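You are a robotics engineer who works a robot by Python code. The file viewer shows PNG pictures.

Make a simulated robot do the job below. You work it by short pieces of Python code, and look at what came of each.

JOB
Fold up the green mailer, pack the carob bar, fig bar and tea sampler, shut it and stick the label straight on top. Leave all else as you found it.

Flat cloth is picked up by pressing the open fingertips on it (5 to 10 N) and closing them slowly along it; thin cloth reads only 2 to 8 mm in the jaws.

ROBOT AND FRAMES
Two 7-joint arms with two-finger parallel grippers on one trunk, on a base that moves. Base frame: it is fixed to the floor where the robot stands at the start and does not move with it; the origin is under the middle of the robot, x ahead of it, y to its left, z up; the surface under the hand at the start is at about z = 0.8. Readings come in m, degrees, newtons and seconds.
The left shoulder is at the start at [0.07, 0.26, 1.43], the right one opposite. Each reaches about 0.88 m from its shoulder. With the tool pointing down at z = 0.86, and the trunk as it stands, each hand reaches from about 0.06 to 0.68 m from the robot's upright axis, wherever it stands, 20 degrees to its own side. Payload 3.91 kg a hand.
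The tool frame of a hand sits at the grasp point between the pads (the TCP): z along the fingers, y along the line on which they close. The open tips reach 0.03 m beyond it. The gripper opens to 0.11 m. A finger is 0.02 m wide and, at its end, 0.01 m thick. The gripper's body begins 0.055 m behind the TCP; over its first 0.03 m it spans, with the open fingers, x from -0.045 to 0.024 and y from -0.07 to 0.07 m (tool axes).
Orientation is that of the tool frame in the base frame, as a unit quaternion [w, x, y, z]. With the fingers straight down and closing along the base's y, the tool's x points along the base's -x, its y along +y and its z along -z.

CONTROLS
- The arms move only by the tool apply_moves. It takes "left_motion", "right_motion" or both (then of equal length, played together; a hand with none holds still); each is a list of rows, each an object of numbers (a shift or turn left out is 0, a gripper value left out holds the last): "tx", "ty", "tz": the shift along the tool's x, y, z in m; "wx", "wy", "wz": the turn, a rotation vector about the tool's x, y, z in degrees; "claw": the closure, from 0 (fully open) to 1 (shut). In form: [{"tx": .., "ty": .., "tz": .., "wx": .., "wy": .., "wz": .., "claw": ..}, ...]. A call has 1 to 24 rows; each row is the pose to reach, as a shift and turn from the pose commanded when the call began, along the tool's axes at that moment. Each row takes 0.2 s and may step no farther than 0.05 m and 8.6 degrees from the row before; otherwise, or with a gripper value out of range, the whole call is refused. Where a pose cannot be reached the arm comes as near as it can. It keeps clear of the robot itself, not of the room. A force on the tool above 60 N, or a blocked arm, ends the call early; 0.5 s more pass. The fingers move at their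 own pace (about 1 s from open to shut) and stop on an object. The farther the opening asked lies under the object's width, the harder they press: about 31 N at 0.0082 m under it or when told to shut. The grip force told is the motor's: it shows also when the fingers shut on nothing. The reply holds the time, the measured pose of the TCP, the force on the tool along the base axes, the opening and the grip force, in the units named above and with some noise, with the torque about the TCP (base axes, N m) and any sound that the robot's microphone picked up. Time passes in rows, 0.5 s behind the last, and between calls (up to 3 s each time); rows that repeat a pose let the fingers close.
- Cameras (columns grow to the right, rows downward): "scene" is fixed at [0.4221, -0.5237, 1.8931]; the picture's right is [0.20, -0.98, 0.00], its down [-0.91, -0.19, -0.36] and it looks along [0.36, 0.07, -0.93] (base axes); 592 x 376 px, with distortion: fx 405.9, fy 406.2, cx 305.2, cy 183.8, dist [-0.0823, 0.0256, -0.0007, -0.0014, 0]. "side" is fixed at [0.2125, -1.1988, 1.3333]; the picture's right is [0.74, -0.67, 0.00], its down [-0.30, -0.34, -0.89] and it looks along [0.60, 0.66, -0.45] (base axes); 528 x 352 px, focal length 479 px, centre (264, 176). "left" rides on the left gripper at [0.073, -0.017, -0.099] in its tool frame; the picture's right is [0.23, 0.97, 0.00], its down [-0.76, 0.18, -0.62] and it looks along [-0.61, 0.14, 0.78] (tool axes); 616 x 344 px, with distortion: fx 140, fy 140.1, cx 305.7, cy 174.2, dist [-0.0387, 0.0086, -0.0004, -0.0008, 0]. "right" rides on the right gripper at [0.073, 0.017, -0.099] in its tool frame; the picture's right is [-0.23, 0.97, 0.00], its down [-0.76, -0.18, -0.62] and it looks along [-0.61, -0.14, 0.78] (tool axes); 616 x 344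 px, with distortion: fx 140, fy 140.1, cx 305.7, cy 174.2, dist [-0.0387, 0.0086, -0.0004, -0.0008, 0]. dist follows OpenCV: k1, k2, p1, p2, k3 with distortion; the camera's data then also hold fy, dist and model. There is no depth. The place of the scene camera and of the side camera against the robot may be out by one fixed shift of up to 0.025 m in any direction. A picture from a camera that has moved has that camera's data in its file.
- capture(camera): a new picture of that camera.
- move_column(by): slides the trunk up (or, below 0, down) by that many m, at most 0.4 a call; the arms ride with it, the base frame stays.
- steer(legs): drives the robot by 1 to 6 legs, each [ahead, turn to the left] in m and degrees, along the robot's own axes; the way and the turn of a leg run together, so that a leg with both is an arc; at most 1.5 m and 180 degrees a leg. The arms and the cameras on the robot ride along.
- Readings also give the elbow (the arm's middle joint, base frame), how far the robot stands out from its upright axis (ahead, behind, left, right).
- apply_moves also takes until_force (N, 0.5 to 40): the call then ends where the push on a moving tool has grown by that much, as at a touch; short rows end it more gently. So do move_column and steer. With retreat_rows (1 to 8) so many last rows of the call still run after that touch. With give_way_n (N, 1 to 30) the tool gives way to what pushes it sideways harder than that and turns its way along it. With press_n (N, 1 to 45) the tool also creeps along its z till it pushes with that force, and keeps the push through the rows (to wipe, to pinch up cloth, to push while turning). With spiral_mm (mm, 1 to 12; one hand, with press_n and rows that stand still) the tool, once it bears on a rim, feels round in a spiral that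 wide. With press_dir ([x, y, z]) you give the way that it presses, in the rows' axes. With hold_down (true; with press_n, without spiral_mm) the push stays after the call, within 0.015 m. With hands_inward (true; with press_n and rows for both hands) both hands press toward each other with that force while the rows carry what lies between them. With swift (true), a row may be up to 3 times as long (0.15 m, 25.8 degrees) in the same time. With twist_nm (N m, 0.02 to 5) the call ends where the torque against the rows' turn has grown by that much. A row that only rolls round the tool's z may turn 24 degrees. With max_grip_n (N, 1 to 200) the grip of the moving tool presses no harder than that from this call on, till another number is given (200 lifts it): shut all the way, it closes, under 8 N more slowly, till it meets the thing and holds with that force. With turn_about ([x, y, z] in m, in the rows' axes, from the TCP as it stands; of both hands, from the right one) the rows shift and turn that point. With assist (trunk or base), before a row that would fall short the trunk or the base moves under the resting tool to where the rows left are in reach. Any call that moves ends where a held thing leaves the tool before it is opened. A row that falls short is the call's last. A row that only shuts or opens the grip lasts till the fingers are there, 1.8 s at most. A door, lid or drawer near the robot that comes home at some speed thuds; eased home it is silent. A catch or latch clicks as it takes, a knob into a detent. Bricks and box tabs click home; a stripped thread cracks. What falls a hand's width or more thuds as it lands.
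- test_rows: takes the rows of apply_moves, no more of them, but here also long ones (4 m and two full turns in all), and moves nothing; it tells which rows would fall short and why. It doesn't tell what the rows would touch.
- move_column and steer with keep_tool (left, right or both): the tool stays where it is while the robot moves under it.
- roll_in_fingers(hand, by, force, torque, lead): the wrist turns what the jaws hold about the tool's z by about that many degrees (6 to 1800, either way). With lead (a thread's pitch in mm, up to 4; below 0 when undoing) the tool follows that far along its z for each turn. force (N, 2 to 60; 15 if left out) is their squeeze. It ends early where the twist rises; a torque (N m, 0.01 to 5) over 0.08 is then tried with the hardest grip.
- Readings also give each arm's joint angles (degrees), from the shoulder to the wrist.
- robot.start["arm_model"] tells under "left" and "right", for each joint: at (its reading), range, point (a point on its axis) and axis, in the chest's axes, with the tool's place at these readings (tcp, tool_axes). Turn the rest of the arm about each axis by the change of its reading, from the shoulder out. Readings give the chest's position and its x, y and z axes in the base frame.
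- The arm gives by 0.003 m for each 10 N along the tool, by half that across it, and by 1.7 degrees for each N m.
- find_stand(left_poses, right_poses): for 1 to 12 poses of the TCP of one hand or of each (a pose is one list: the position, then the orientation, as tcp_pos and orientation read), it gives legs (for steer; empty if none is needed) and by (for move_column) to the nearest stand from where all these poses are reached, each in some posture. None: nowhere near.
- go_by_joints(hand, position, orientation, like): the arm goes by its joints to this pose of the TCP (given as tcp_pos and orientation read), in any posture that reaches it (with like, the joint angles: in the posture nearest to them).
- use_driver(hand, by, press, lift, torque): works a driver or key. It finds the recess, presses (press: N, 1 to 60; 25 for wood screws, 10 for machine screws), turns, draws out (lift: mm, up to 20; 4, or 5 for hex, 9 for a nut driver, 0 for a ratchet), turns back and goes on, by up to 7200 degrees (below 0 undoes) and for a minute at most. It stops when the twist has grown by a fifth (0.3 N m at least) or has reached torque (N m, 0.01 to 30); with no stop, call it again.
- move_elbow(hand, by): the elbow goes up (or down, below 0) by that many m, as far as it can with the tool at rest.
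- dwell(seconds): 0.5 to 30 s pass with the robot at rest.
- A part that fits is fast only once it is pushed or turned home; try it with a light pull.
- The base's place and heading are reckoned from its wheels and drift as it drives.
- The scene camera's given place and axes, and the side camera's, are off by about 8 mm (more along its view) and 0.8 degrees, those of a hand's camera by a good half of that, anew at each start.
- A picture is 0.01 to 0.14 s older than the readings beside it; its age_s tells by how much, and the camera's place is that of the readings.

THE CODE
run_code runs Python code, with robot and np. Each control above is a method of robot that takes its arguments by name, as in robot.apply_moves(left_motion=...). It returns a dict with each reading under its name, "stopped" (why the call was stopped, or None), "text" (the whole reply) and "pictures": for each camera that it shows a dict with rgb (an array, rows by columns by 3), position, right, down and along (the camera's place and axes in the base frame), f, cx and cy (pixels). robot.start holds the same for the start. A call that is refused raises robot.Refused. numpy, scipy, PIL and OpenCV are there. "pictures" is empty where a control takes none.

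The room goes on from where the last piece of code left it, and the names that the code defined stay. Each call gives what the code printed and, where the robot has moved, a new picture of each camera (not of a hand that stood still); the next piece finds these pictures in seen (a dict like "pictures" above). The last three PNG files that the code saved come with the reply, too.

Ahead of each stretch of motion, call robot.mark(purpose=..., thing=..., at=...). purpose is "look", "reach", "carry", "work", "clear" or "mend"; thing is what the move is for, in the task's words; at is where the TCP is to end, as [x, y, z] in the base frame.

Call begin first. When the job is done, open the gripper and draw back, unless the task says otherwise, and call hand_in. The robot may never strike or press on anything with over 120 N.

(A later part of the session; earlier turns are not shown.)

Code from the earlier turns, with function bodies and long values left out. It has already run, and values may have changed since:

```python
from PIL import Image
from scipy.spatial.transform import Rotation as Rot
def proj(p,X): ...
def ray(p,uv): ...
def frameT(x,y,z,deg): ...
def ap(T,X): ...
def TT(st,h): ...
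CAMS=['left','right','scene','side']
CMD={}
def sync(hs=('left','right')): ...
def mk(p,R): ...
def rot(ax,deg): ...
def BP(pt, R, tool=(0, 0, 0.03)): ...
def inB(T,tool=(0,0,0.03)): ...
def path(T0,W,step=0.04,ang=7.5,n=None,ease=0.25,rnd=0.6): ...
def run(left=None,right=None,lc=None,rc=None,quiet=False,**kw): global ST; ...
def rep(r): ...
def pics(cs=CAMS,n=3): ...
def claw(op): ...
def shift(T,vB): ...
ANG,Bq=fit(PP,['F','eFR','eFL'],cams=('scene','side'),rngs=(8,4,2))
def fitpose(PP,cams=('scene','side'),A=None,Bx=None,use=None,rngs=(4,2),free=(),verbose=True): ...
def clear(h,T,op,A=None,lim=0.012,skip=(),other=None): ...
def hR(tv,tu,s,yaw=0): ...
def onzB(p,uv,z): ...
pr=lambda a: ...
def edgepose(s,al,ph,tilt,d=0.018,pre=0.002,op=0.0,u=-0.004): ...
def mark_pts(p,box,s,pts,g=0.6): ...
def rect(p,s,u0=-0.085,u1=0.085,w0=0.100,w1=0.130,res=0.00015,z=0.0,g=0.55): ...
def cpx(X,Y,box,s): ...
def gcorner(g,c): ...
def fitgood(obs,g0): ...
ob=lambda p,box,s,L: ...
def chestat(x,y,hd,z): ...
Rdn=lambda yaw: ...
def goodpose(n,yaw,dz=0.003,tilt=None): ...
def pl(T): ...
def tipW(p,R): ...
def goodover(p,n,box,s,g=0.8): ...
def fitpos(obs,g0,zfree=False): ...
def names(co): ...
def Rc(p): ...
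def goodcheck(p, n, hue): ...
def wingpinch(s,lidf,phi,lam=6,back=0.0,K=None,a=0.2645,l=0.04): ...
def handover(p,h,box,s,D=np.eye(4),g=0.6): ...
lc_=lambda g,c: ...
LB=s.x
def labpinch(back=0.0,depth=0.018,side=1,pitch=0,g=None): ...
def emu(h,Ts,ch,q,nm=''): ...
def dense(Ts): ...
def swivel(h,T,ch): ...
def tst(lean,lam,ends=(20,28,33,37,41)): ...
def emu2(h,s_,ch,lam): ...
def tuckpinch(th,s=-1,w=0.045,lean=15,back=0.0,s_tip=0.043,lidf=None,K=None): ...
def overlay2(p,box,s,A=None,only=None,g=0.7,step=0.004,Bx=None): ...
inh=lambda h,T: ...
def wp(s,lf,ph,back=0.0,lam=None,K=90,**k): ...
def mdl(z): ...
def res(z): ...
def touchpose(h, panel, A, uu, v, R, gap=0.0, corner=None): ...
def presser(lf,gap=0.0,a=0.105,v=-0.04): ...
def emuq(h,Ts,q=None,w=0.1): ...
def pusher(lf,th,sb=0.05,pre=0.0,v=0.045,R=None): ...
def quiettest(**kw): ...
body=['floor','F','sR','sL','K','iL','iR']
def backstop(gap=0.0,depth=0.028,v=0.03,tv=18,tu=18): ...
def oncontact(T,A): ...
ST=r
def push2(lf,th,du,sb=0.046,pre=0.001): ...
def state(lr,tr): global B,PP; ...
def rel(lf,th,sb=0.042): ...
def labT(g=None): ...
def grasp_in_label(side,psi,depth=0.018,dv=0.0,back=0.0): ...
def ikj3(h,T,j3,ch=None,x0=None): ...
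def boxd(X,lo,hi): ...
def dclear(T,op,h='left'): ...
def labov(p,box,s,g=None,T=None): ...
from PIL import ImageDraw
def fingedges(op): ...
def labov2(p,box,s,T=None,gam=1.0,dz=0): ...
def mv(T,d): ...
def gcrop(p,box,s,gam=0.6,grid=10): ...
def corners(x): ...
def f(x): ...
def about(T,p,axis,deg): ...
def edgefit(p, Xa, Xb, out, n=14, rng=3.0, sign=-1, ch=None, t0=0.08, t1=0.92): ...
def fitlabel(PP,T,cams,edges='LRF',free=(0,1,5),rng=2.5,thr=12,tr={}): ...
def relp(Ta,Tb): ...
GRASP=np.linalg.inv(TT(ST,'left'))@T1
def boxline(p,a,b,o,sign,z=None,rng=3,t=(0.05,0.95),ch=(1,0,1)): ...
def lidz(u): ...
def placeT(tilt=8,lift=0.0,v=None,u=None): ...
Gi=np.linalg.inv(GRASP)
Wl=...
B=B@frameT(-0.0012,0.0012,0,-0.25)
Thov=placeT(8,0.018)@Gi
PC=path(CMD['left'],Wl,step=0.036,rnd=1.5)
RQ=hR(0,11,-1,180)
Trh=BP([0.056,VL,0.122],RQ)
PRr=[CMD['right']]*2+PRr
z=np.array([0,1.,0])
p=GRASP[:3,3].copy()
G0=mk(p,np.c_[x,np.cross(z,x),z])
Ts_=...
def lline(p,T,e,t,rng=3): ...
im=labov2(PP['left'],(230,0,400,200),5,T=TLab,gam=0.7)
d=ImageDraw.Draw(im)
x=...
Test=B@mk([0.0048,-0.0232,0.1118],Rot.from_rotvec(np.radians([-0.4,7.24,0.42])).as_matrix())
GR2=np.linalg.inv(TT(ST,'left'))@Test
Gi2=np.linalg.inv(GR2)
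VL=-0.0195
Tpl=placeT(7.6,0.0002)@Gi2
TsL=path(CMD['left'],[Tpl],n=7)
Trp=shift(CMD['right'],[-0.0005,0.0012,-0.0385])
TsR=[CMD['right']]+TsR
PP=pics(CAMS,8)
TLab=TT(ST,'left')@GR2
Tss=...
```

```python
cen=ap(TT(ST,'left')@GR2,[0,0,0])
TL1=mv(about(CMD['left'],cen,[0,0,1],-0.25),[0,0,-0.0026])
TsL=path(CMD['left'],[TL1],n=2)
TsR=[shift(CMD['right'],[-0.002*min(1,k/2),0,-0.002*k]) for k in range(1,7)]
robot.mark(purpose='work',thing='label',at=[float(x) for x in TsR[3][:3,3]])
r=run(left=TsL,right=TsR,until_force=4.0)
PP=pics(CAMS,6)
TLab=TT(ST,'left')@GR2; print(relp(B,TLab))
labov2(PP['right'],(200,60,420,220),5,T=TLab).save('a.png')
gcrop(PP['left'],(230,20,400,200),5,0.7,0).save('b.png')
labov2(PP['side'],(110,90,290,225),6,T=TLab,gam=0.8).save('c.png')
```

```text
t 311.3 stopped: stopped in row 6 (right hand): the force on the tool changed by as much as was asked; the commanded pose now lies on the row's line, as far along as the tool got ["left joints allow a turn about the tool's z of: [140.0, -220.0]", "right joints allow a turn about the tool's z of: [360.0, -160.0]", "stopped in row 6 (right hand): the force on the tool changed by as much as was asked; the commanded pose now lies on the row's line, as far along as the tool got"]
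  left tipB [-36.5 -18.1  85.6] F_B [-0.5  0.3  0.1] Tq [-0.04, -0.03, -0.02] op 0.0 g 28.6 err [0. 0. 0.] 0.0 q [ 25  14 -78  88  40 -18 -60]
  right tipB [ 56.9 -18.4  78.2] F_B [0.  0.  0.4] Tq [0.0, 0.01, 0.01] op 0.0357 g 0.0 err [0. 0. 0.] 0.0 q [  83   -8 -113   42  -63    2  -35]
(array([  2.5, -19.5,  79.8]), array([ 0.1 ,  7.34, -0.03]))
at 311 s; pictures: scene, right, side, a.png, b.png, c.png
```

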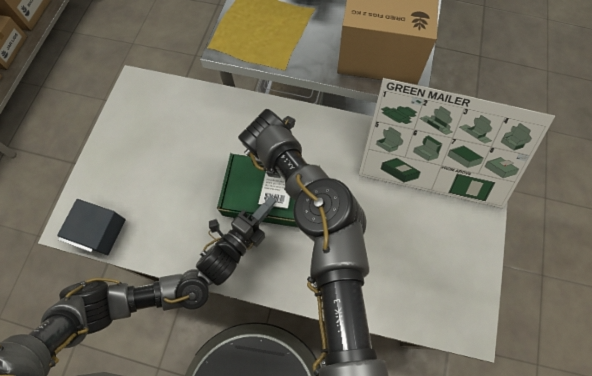

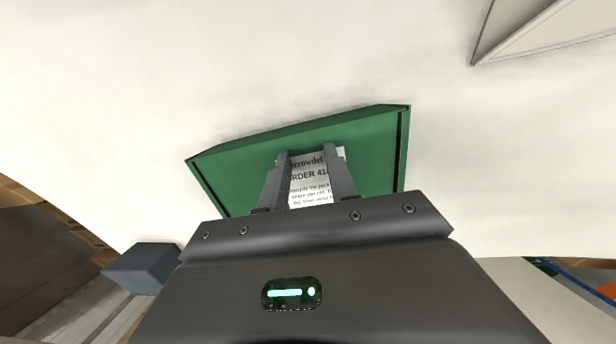

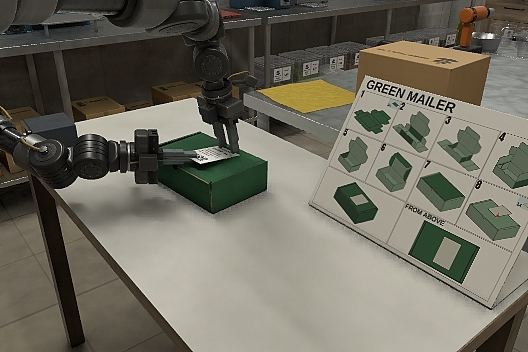

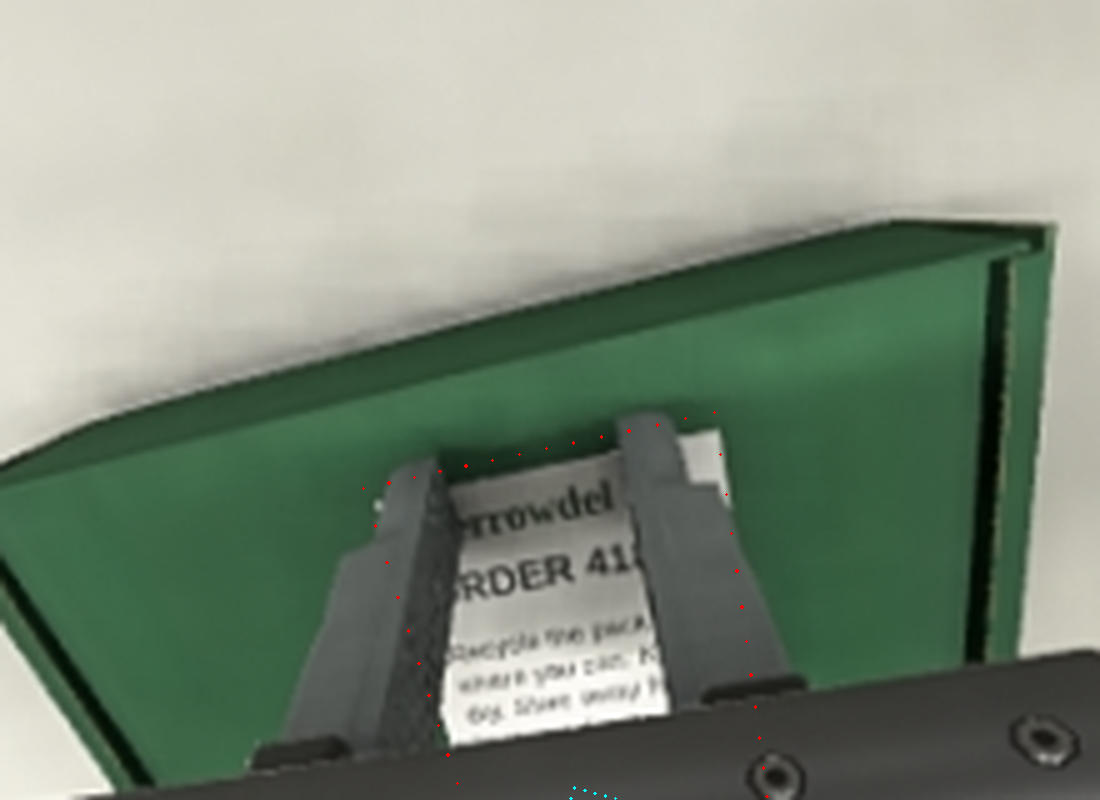

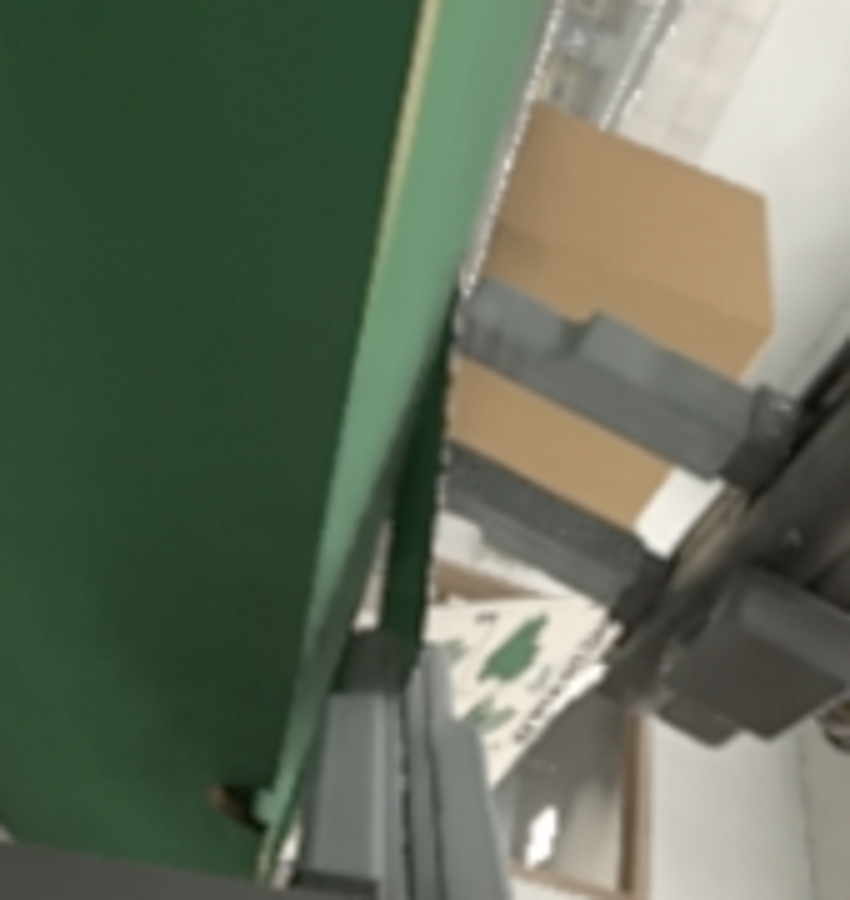

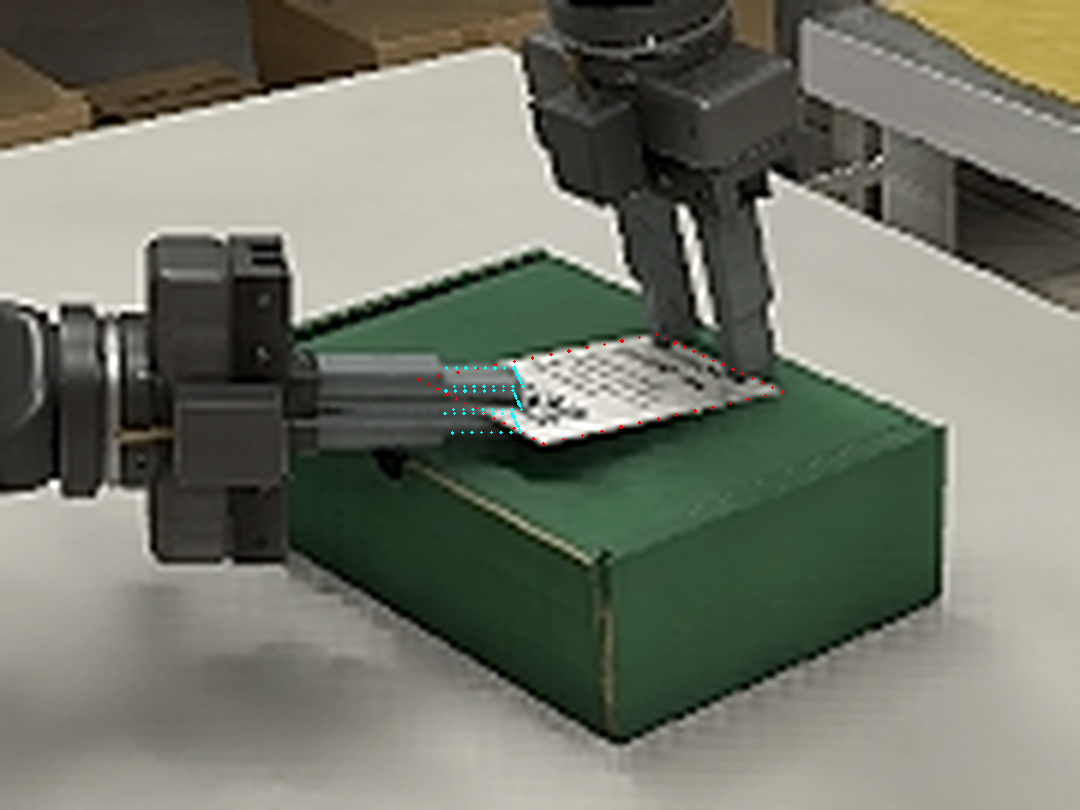

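```python
dn=(CMD['right'][:3,:3].T@np.array([0,0,-1.])).round(3).tolist()
robot.mark(purpose='work',thing='label',at=[float(x) for x in shift(CMD['right'],[0,0,-0.002])[:3,3]])
r=run(right=[CMD['right']]*3,press_n=4.0,press_dir=dn,hold_down=True)
PP=pics(CAMS,6)
TLab=TT(ST,'left')@GR2; print(relp(B,TLab))
labov2(PP['right'],(200,60,420,220),5,T=TLab).save('a.png')
gcrop(PP['left'],(230,20,400,200),5,0.7,0).save('b.png')
```

```text
t 312.0 stopped: None ["right joints allow a turn about the tool's z of: [360.0, -160.0]"]
  left tipB [-36.6 -18.1  85.6] F_B [ 0.6 -0.4 -0.1] Tq [-0.05, -0.02, -0.01] op 0.0 g 28.2 err [-0.1  0.   0. ] 0.0 q [ 25  14 -78  88  40 -18 -60]
  right tipB [ 56.3 -18.1  77.1] F_B [1.2 0.4 3.4] Tq [-0.02, 0.03, 0.01] op 0.0361 g 0.0 err [0. 0. 0.] 0.0 q [  83   -8 -113   42  -63    2  -35]
(array([  2.4, -19.5,  79.8]), array([ 0.1 ,  7.34, -0.03]))
at 312 s; pictures: scene, side, a.png, b.png
```

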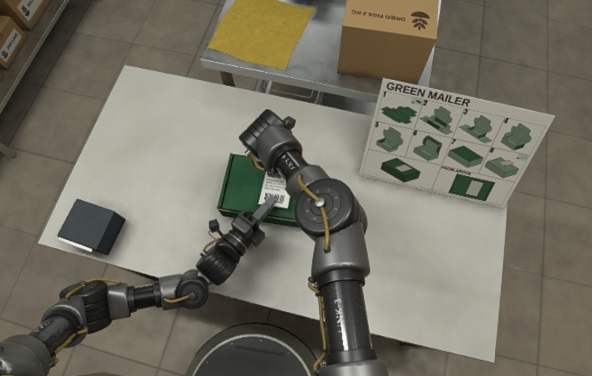

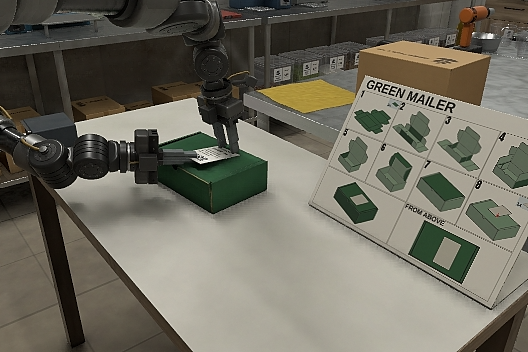

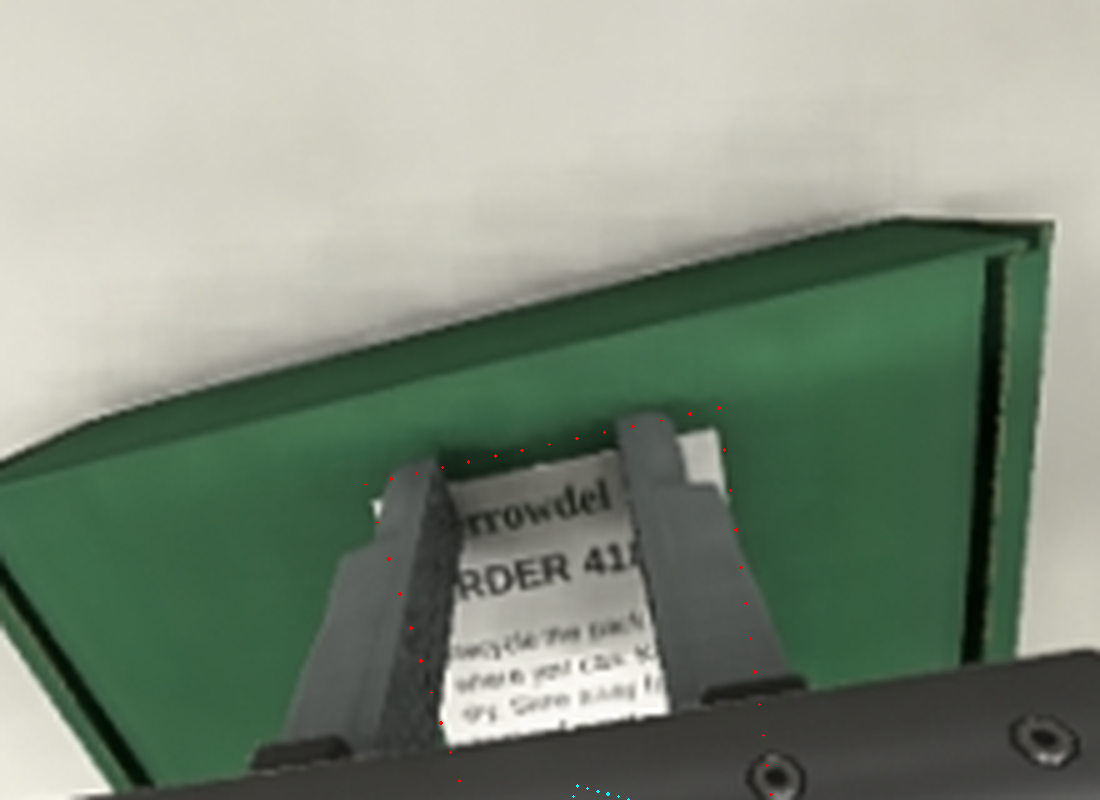

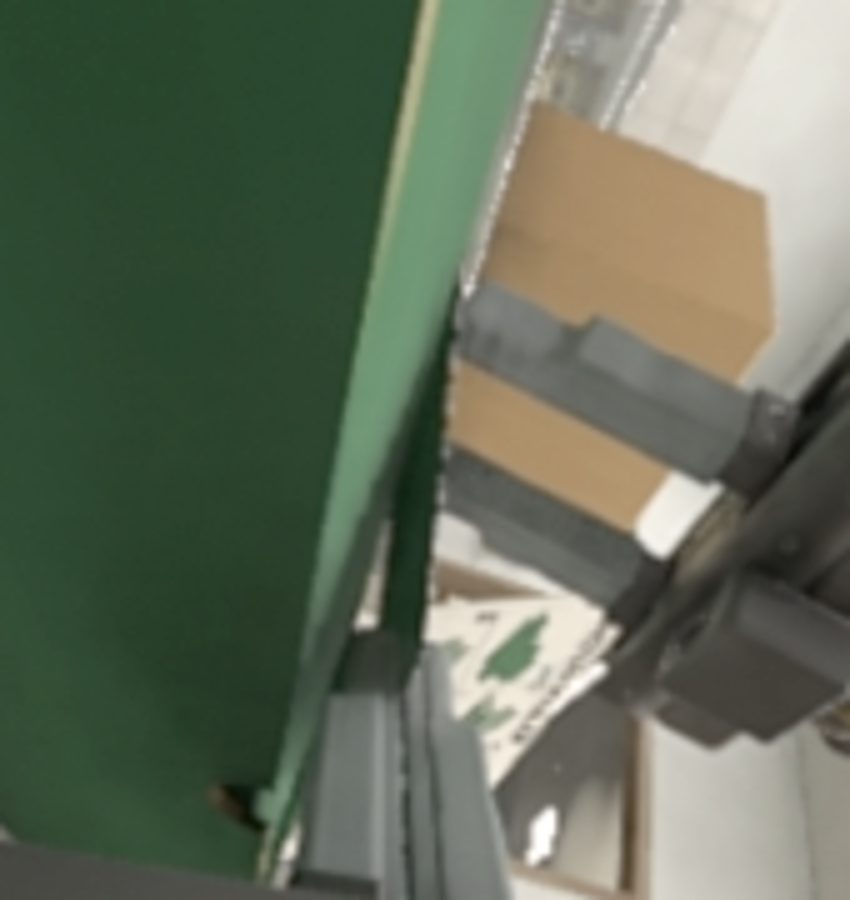

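```python
T0=CMD['left']; T1=shift(T0,[0,0,0.001])
Wd=[shift(T0,[-0.004,0,0.0013]),shift(T0,[-0.010,0,0.0016]),shift(T0,[-0.017,0,0.002]),shift(T0,[-0.025,0,0.0025]),shift(T0,[-0.036,0.003,0.005]),shift(T0,[-0.050,0.010,0.011]),shift(T0,[-0.062,0.020,0.018]),shift(T0,[-0.068,0.026,0.022])]
print(quiettest(left=Wd))
robot.mark(purpose='clear',thing='label',at=[float(x) for x in Wd[-1][:3,3]])
r=run(left=[T1,T1],lc=float(claw(0.0055)))
if r['left_opening']>0.003 and not r['stopped']:
    r=run(left=Wd,lc=[float(claw(o)) for o in (0.0055,)*5+(0.012,0.02,0.025)])
PP=pics(CAMS,8)
TLf=B@mk([0.002,-0.0195,lidz(0.002)+0.0005],rot([0,1,0],-2.2))
labov2(PP['right'],(200,60,420,220),5,T=TLf).save('a.png')
labov2(PP['scene'],(205,135,330,255),8,T=TLf).save('b.png')
labov2(PP['side'],(110,90,290,225),6,T=TLf,gam=0.8).save('c.png')
```

```text
every row is in reach
t 312.8 stopped: None ["left joints allow a turn about the tool's z of: [140.0, -220.0]"]
  left tipB [-36.6 -18.2  85.5] F_B [ 0.7 -0.1 -0.4] Tq [0.02, 0.01, -0.01] op 0.0062 g 0.6 err [-0.1 -0.1 -1.1] 0.1 q [ 25  14 -78  88  40 -19 -60]
  right tipB [ 56.2 -18.1  76.9] F_B [0.4 0.5 3.2] Tq [0.01, 0.03, -0.01] op 0.0361 g 0.1 err [-0.1  0.  -0.2] 0.0 q [  83   -8 -113   42  -63    2  -35]
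t 315.6 stopped: None ["left joints allow a turn about the tool's z of: [110.0, -260.0]"]
  left tipB [-104.9    8.8  107.2] F_B [ 0.7 -0.2 -0.6] Tq [-0.02, 0.0, -0.02] op 0.025 g 0.0 err [-0.3  1.  -0.3] 0.3 q [ 18  20 -79 104  47 -21 -70]
  right tipB [ 54.7 -19.4  74.8] F_B [0.4 0.2 4.3] Tq [0.03, 0.04, 0.01] op 0.0361 g 0.2 err [-1.7 -1.3 -2.3] 0.0 q [  83   -8 -113   42  -63    2  -35]
at 316 s; pictures: scene, left, side, a.png, b.png, c.png
```

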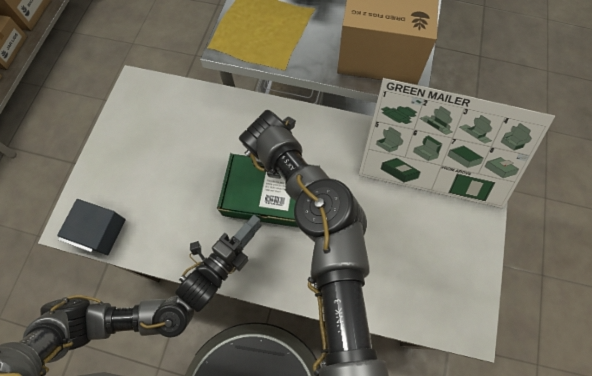

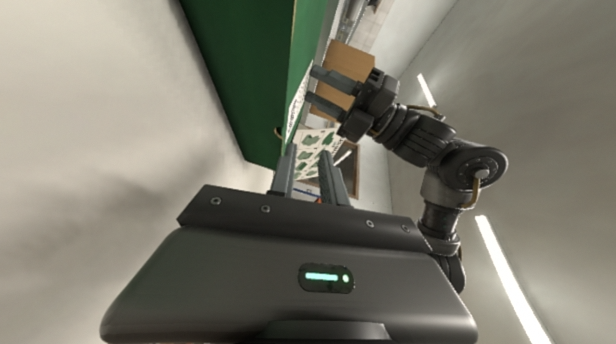

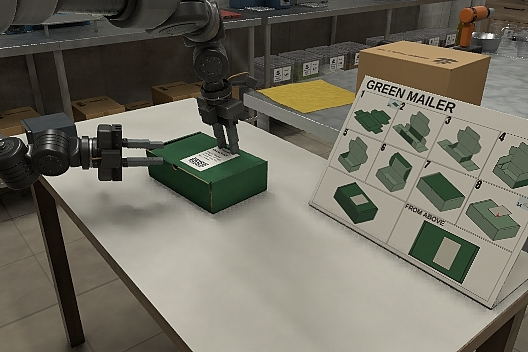

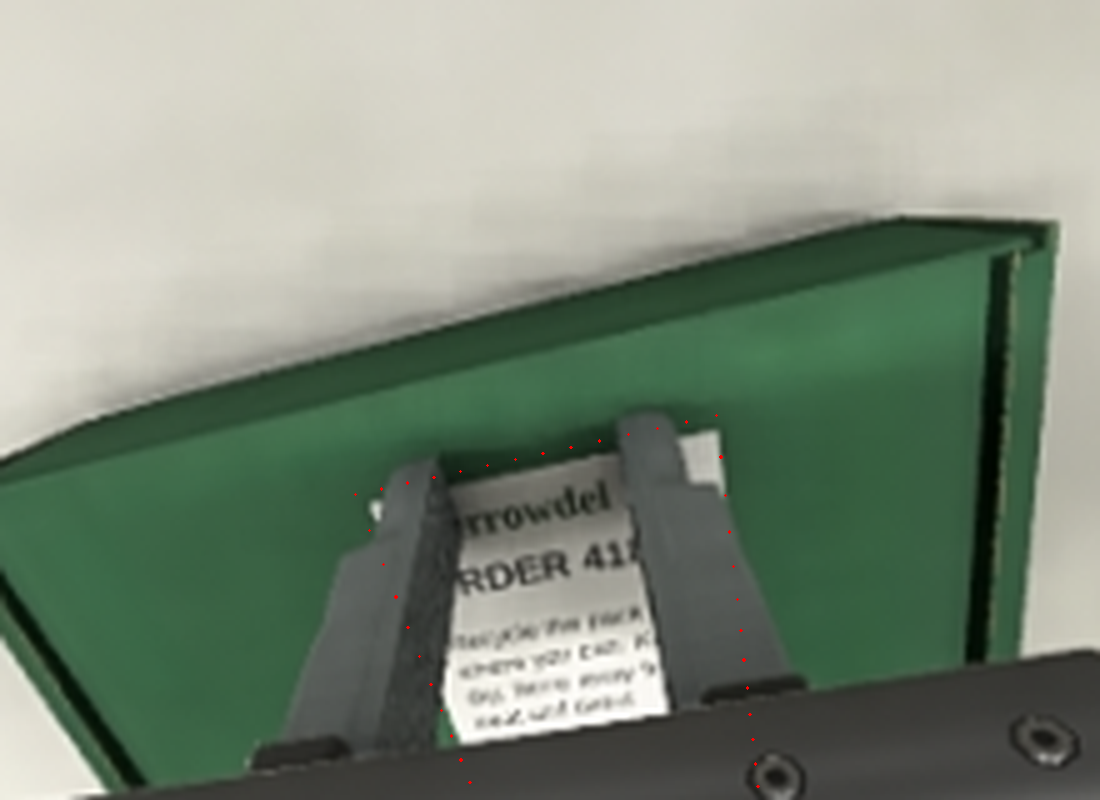

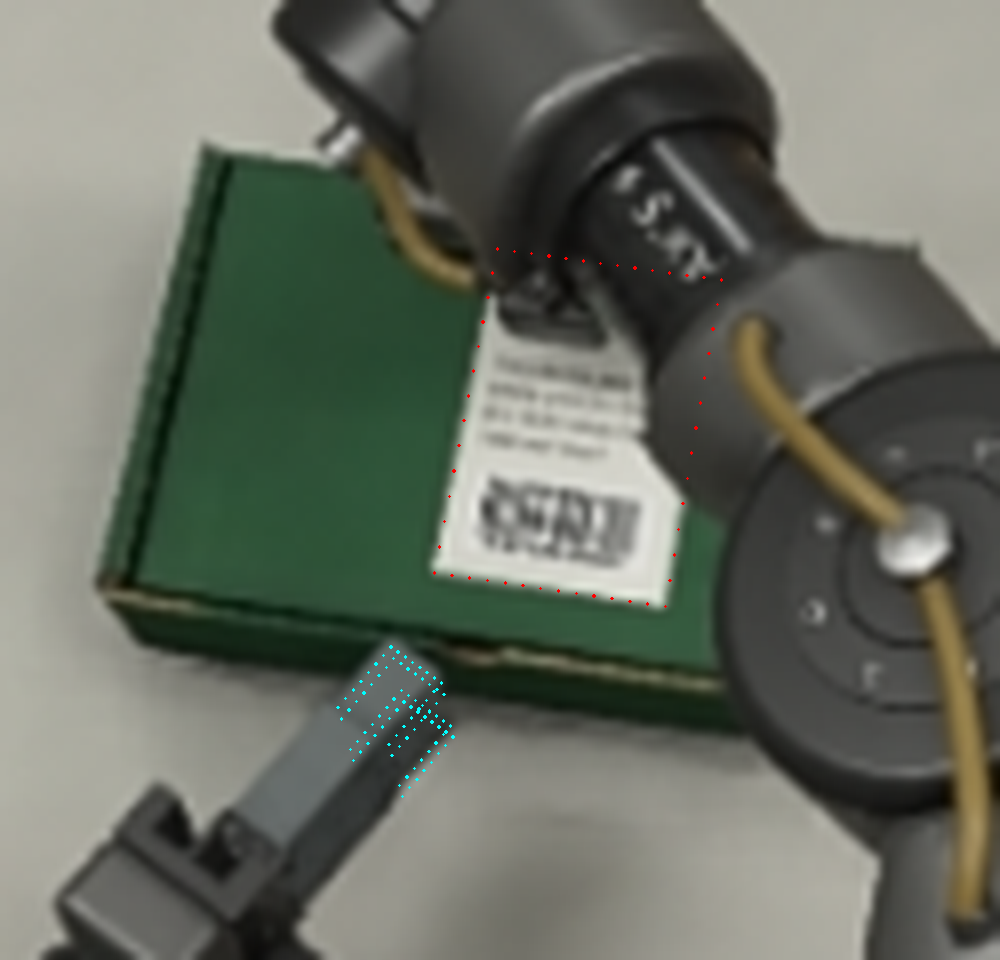

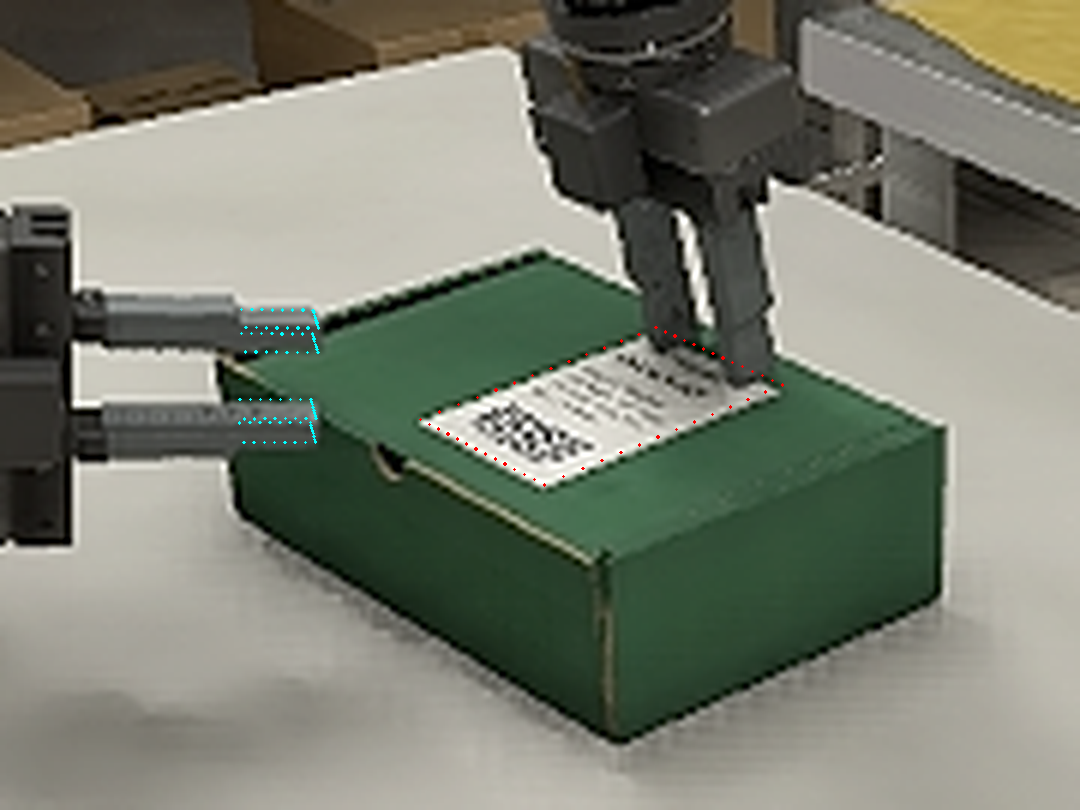

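```python
sync(['right'])
robot.mark(purpose='work',thing='label',at=[float(x) for x in CMD['right'][:3,3]])
r=run(right=[CMD['right']]*4,press_n=9.0,press_dir=dn); print(r['text'].count('sound'))
def hop(u,zc,op0,op1):
    T0=CMD['right']; p=inB(T0); d=np.array([u,VL,zc])-p
    Ts=[shift(T0,[0,0,0.005]),shift(T0,[d[0]*0.12,0,0.011]),shift(T0,[d[0]*0.45,d[1]*.4,0.014]),shift(T0,[d[0]*0.8,d[1]*.8,0.012]),shift(T0,[d[0]*0.97,d[1],d[2]+0.005]),shift(T0,d)]
    robot.mark(purpose='work',thing='label',at=[float(x) for x in Ts[-1][:3,3]])
    return run(right=Ts,rc=[float(claw(o)) for o in (op0,op1,op1,op1,op1,op1)])
if not r['stopped']:
    r=hop(0.012,0.0748,0.036,0.010)
if not r['stopped']:
    r=run(right=[CMD['right']]*5,press_n=9.0,press_dir=dn)
PP=pics(CAMS,6)
labov2(PP['right'],(200,30,420,220),5,T=TLf).save('a.png')
labov2(PP['side'],(110,90,290,225),6,T=TLf,gam=0.8).save('c.png')
```

```text
t 316.6 stopped: None ["right joints allow a turn about the tool's z of: [360.0, -160.0]"]
  left tipB [-105.4    8.9  107.4] F_B [ 0.1  0.7 -0.4] Tq [0.0, -0.03, 0.0] op 0.025 g 0.1 err [-0.8  1.1 -0.1] 0.3 q [ 18  20 -79 104  47 -21 -70]
  right tipB [ 54.7 -19.5  74.6] F_B [-0.4  0.2  8. ] Tq [-0.05, 0.04, 0.01] op 0.0361 g 0.0 err [0. 0. 0.] 0.0 q [  83   -8 -113   42  -63    2  -35]
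0
t 318.2 stopped: None ["right joints allow a turn about the tool's z of: [220.0, -170.0]"]
  left tipB [-104.6    8.8  107.2] F_B [ 0.4 -0.3 -1. ] Tq [0.0, 0.02, -0.02] op 0.025 g 0.2 err [-0.   1.  -0.3] 0.3 q [ 18  20 -79 104  47 -21 -70]
  right tipB [ 14.8 -20.8  74.3] F_B [1.1 0.9 5.5] Tq [0.0, -0.01, 0.01] op 0.0103 g 0.0 err [ 2.8 -1.3 -0.5] 0.1 q [  83   -2 -109   61  -65   -7  -25]
t 319.4 stopped: None ["right joints allow a turn about the tool's z of: [220.0, -170.0]"]
  left tipB [-104.8    8.8  107.2] F_B [ 0.2 -0.2  0. ] Tq [0.0, 0.0, 0.0] op 0.025 g 0.2 err [-0.2  1.  -0.3] 0.3 q [ 18  20 -79 104  47 -21 -70]
  right tipB [ 14.8 -20.9  74.2] F_B [ 1.1 -0.9  7.5] Tq [0.01, -0.01, 0.0] op 0.0103 g 0.1 err [0. 0. 0.] 0.0 q [  83   -2 -109   61  -65   -7  -25]
at 319 s; pictures: scene, right, side, a.png, c.png
```

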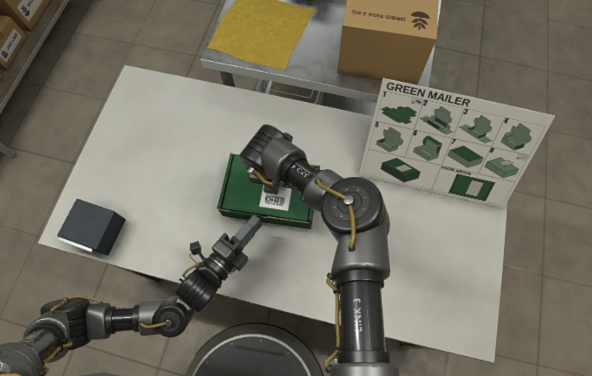

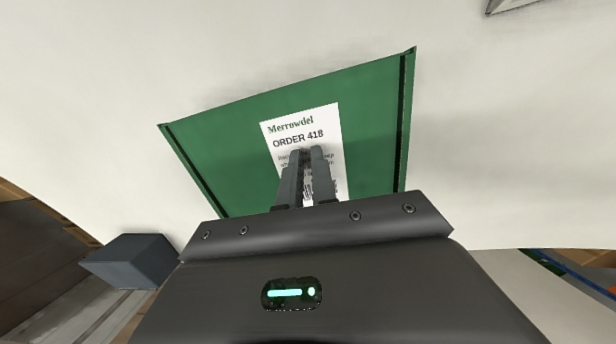

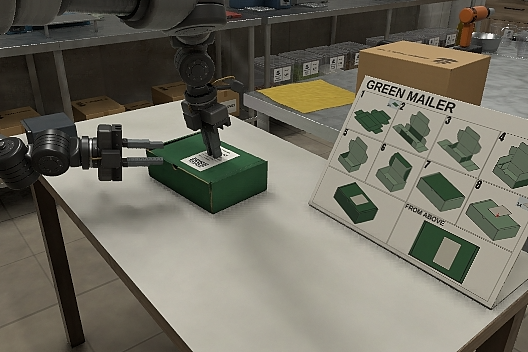

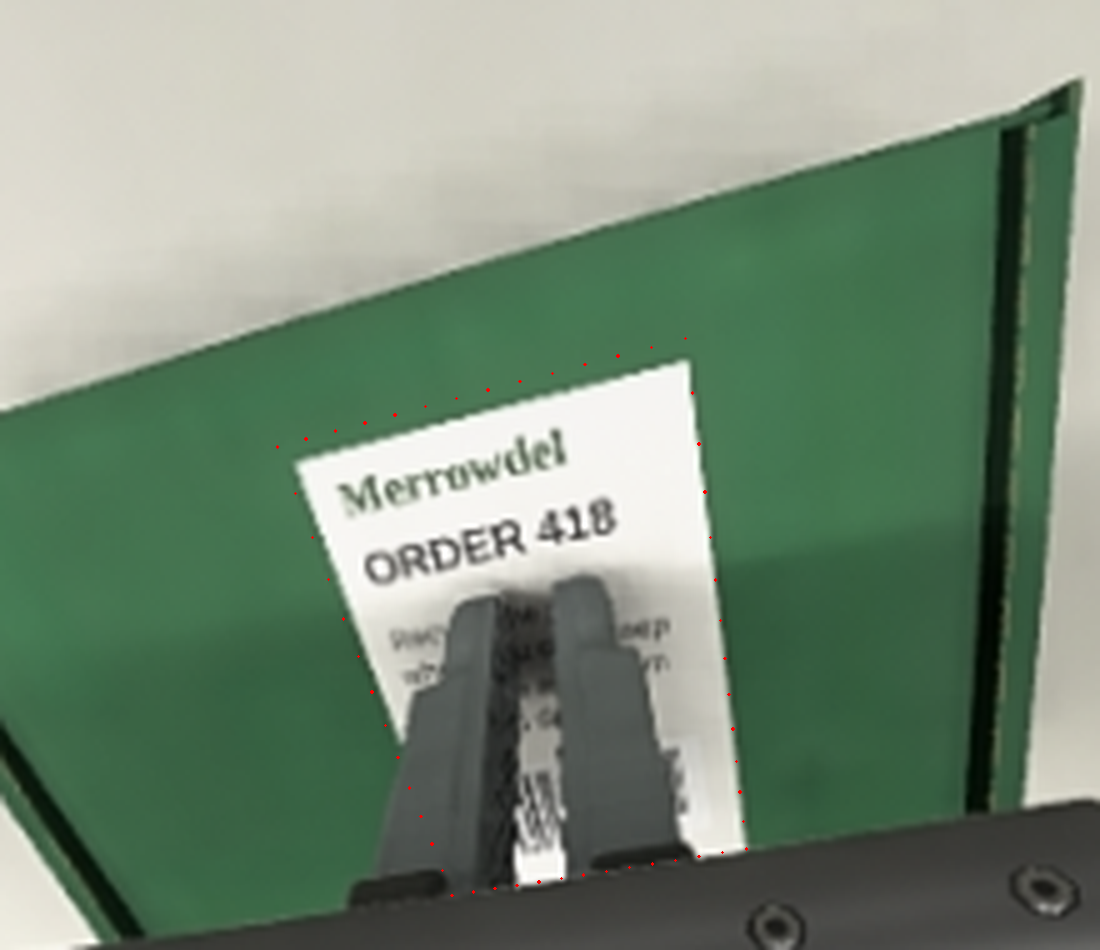

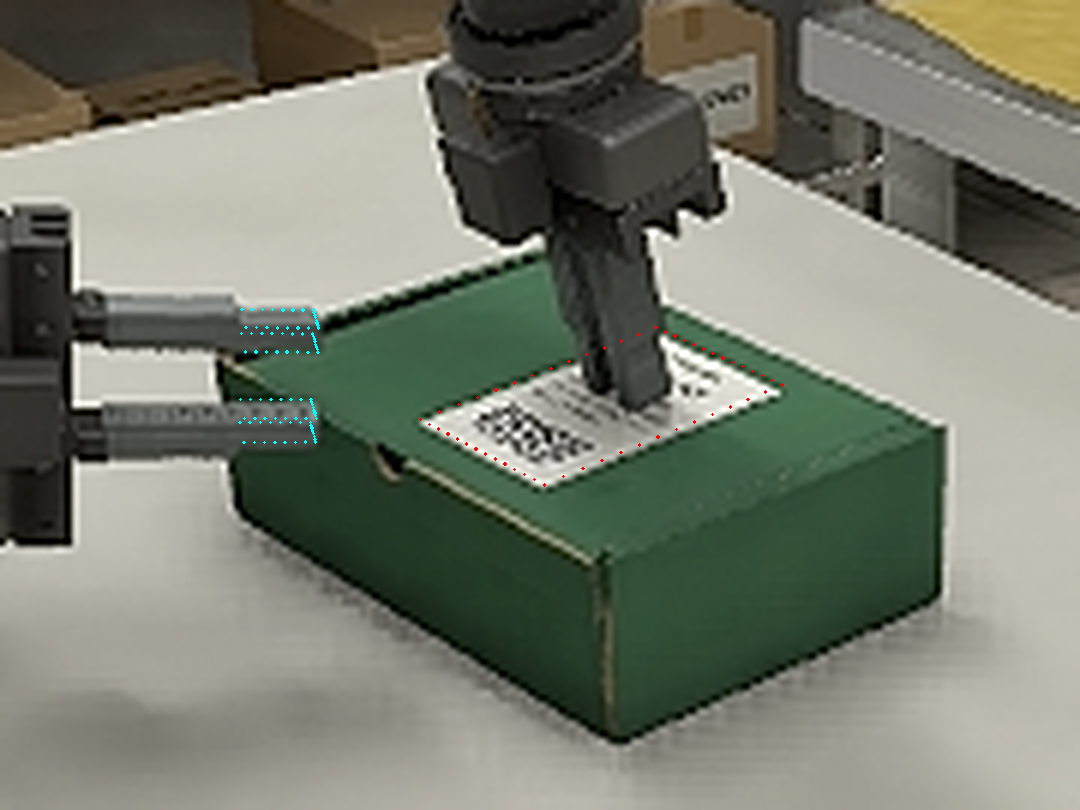

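```python
T0=CMD['right']; p=inB(T0); d=np.array([-0.033,VL,0.0740])-p
TsR=[shift(T0,[0,0,0.005]),shift(T0,[d[0]*0.12,0,0.011]),shift(T0,[d[0]*0.45,d[1]*.4,0.014]),shift(T0,[d[0]*0.8,d[1]*.8,0.012]),shift(T0,[d[0]*0.97,d[1],d[2]+0.005]),shift(T0,d+[0,0,0.0012]),shift(T0,d)]
TLend=shift(CMD['left'],[-0.045,0.105,0.065])
TsL=path(CMD['left'],[TLend],n=7)
print(quiettest(left=TsL,right=TsR),[clear('right',a,0.036,skip=('lid',),other=('left',b,0.1)) for a,b in zip(TsR,TsL)][2:],[clear('left',b,o) for b,o in zip(TsL,np.linspace(0.025,0.11,7))])
robot.mark(purpose='work',thing='label',at=[float(x) for x in TsR[-1][:3,3]])
r=run(left=TsL,right=TsR,lc=[float(claw(o)) for o in np.linspace(0.025,0.11,7)],rc=[float(claw(o)) for o in (0.0103,)+(0.038,)*6])
if not r['stopped']:
    r=run(right=[CMD['right']]*6,press_n=9.0,press_dir=dn)
PP=pics(CAMS,6)
labov2(PP['right'],(200,0,420,220),5,T=TLf).save('a.png')
labov2(PP['side'],(110,90,290,225),6,T=TLf,gam=0.8).save('c.png')
```

```text
every row is in reach [[], [], [], [], []] [[], [], [], [], [], [], []]
t 321.2 stopped: None ["left joints allow a turn about the tool's z of: [90.0, -240.0]", "right joints allow a turn about the tool's z of: [200.0, -180.0]"]
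  left tipB [-148.8  112.9  173.3] F_B [0.2 0.6 0.6] Tq [0.03, -0.03, 0.0] op 0.11 g 0.0 err [0.8 0.2 0.8] 0.5 q [ 15  38 -78 128  49 -25 -74]
  right tipB [-35.  -18.9  73.3] F_B [ 2.  -1.9  7.2] Tq [-0.04, -0.03, -0.02] op 0.0381 g 0.0 err [-2.   0.7 -0.7] 0.2 q [  83    2 -107   75  -68  -14  -16]
t 322.6 stopped: None ["right joints allow a turn about the tool's z of: [200.0, -180.0]"]
  left tipB [-148.7  112.7  173.1] F_B [ 0.2 -0.2  0. ] Tq [0.05, -0.01, 0.01] op 0.11 g 0.0 err [ 0.8 -0.1  0.5] 0.4 q [ 15  38 -78 128  49 -25 -74]
  right tipB [-35.  -18.9  73.2] F_B [ 2.6 -2.3  8.2] Tq [-0.03, -0.02, -0.02] op 0.0381 g 0.2 err [0. 0. 0.] 0.0 q [  83    2 -107   75  -68  -14  -16]
at 323 s; pictures: scene, right, left, side, a.png, c.png
```

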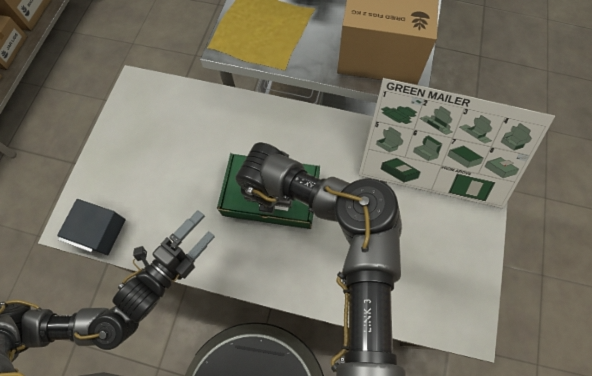

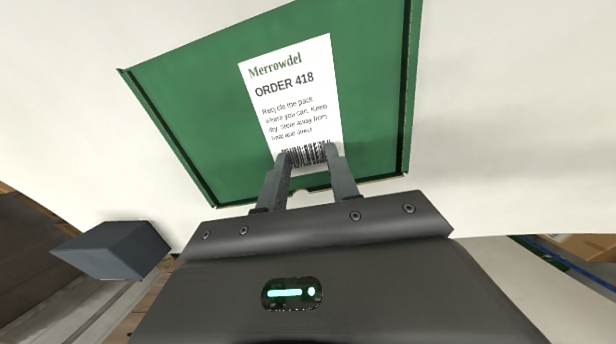

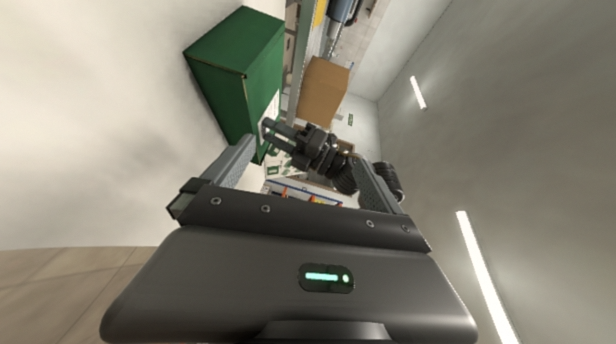

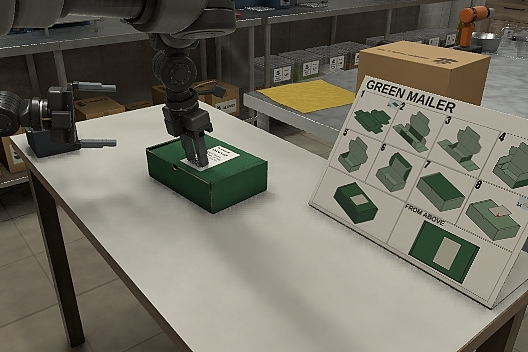

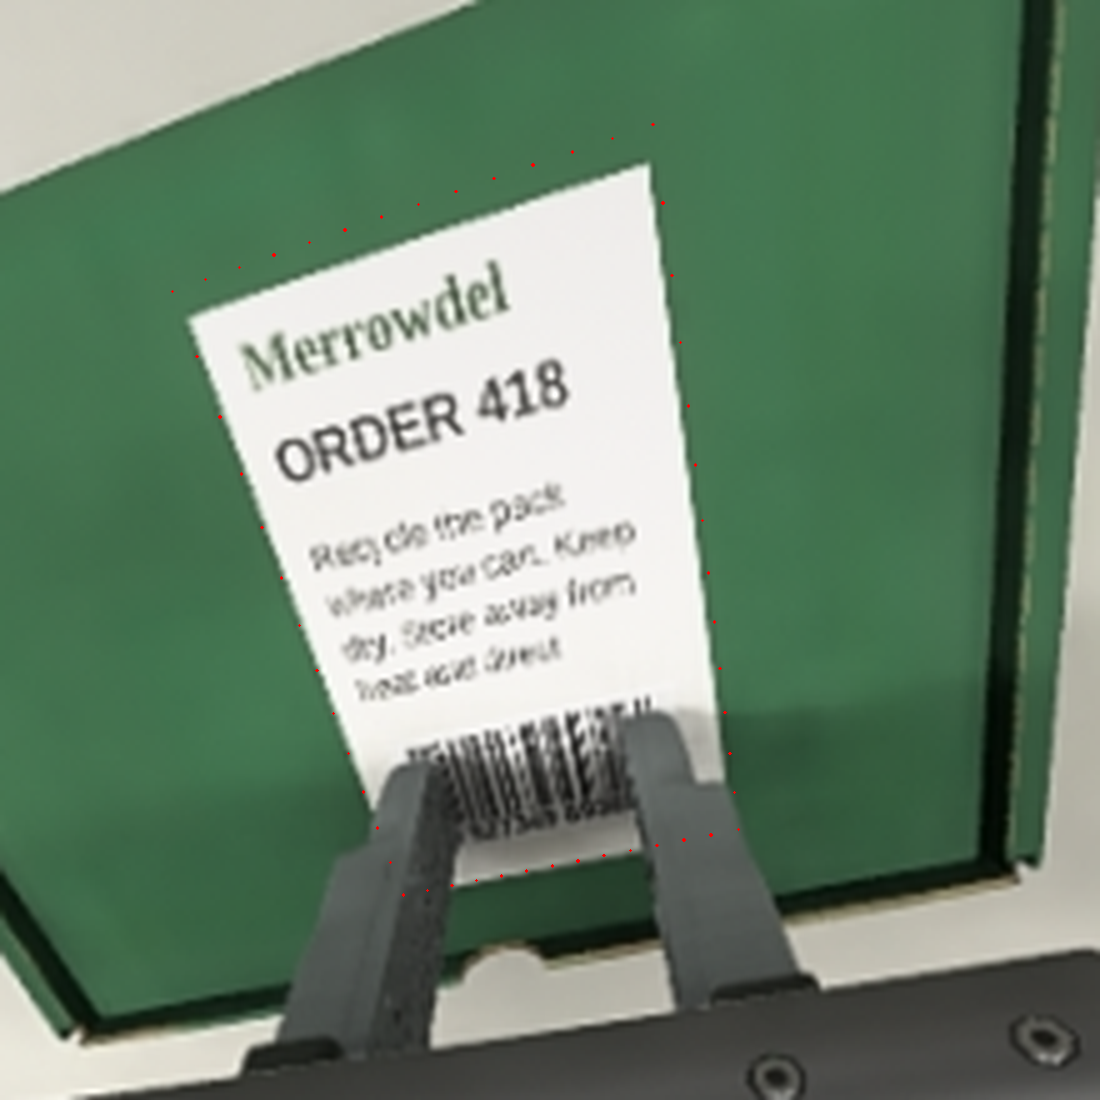

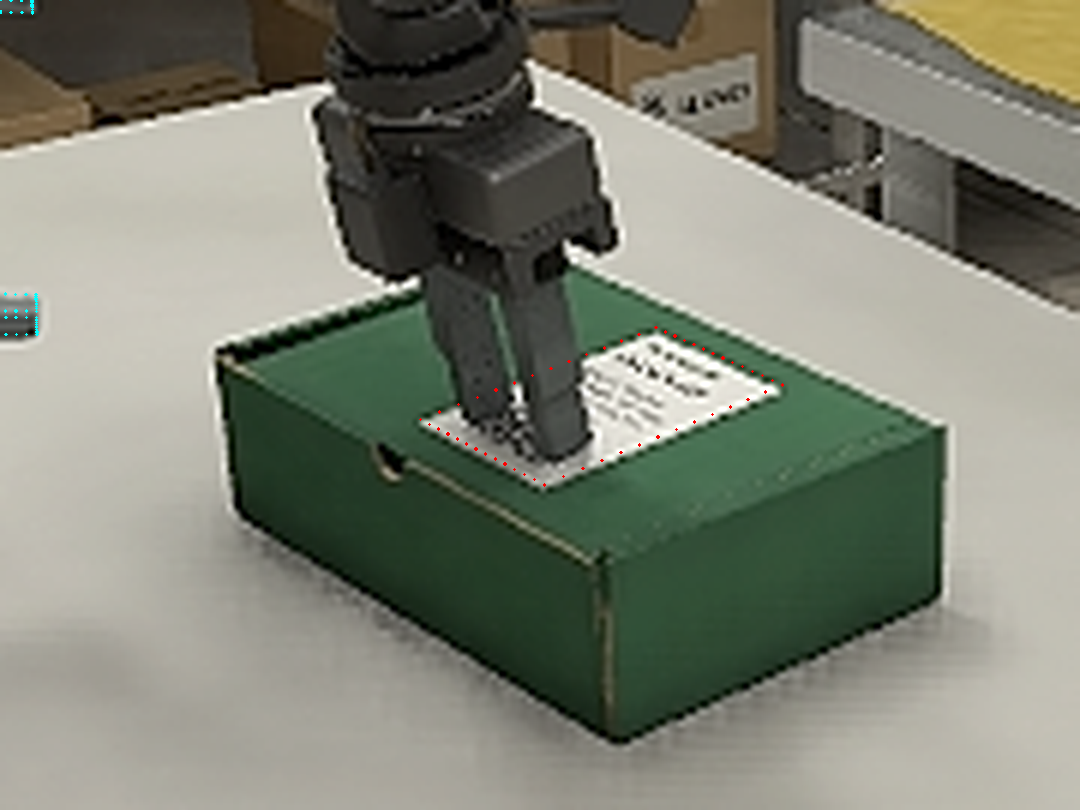

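```python
PPb=pics(CAMS,10)
T0=CMD['right']
Tend=BP([-0.13,-0.16,0.20],hR(12,14,-1,180))
rub=[shift(T0,[-0.0003,0,0.0011]),shift(T0,[-0.002,0,0.0016]),shift(T0,[-0.004,0,0.0021]),shift(T0,[-0.006,0,0.0029]),shift(T0,[-0.009,-0.001,0.008])]
away=path(rub[-1],[shift(T0,[-0.025,-0.02,0.045]),Tend],step=0.032,rnd=1.0)
Ts=rub+away; ops=np.interp(np.arange(len(Ts)),[4,len(Ts)-2],[0.0381,0.11])
print(quiettest(right=Ts),[clear('right',T,o,other=('left',CMD['left'],0.11)) for T,o in zip(Ts[5:],ops[5:])])
robot.mark(purpose='clear',thing='label',at=[float(x) for x in Tend[:3,3]])
r=run(right=Ts,rc=[None]*5+[float(claw(o)) for o in ops[5:]])
PP=pics(CAMS,10)
tr={('side','L'):(0.6,0.92),('side','N'):(0.05,0.95),('side','R'):(0.35,0.92)}
for nm,P in (('before',PPb),('after',PP)):
    Tq=fitlabel(P,TLf,('side',),edges='LRFN',tr=tr); A,Bq=fitpose(P,('side',),ANG,B,rngs=(3,2),use=body)
    print(nm,'label',relp(B,Tq),'box',relp(B,Bq))
labov(PP['scene'],(205,135,330,245),8,T=TLf).save('a.png')
dif=np.clip(128+2*(PP['side']['rgb'].astype(float)-PPb['side']['rgb']),0,255).astype(np.uint8)
Image.fromarray(dif).crop((130,110,290,225)).resize((1120,805),Image.BICUBIC).save('b.png')
gcrop(PP['side'],(130,110,290,225),7,0.8,0).save('c.png')
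```

```text
every row is in reach [[], [], [], [], [], [], [], []]
t 325.8 stopped: None ["right joints allow a turn about the tool's z of: [180.0, -160.0]"]
  left tipB [-148.1  111.4  173. ] F_B [ 0.1 -0.1  0.3] Tq [0.01, 0.03, 0.01] op 0.11 g 0.0 err [ 1.5 -1.3  0.5] 0.5 q [ 16  38 -80 127  50 -25 -74]
  right tipB [-128.8 -158.   194.9] F_B [-0.2 -0.1  0.4] Tq [-0.01, 0.01, 0.0] op 0.1096 g 0.0 err [ 1.2  2.1 -5.1] 0.6 q [  95   37 -102  125  -68  -15   -6]
('side',) n 54 rms 0.1 {('side', 'F'): 0.19, ('side', 'L'): 0.03, ('side', 'N'): 0.14, ('side', 'R'): 0.02}
('side',) shift [-0.53 -2.65  0.01] {} med 0.46 mean -0.11 [67]
before label (array([ -0.9, -22.8,  73.1]), array([ 0.01, -2.2 , -0.33])) box (array([-0.5, -2.7,  0. ]), array([0.  , 0.  , 0.01]))
('side',) n 50 rms 0.14 {('side', 'F'): 0.23, ('side', 'L'): 0.01, ('side', 'N'): 0.13, ('side', 'R'): -0.0}
('side',) shift [-1.08 -2.43 -0.15] {} med 0.35 mean -0.14 [78]
after label (array([ -1.5, -22.6,  73.1]), array([ 0.02, -2.2 , -0.98])) box (array([-1.1, -2.4,  0. ]), array([ 0.  ,  0.  , -0.15]))
at 326 s; pictures: scene, right, side, a.png, b.png, c.png
```

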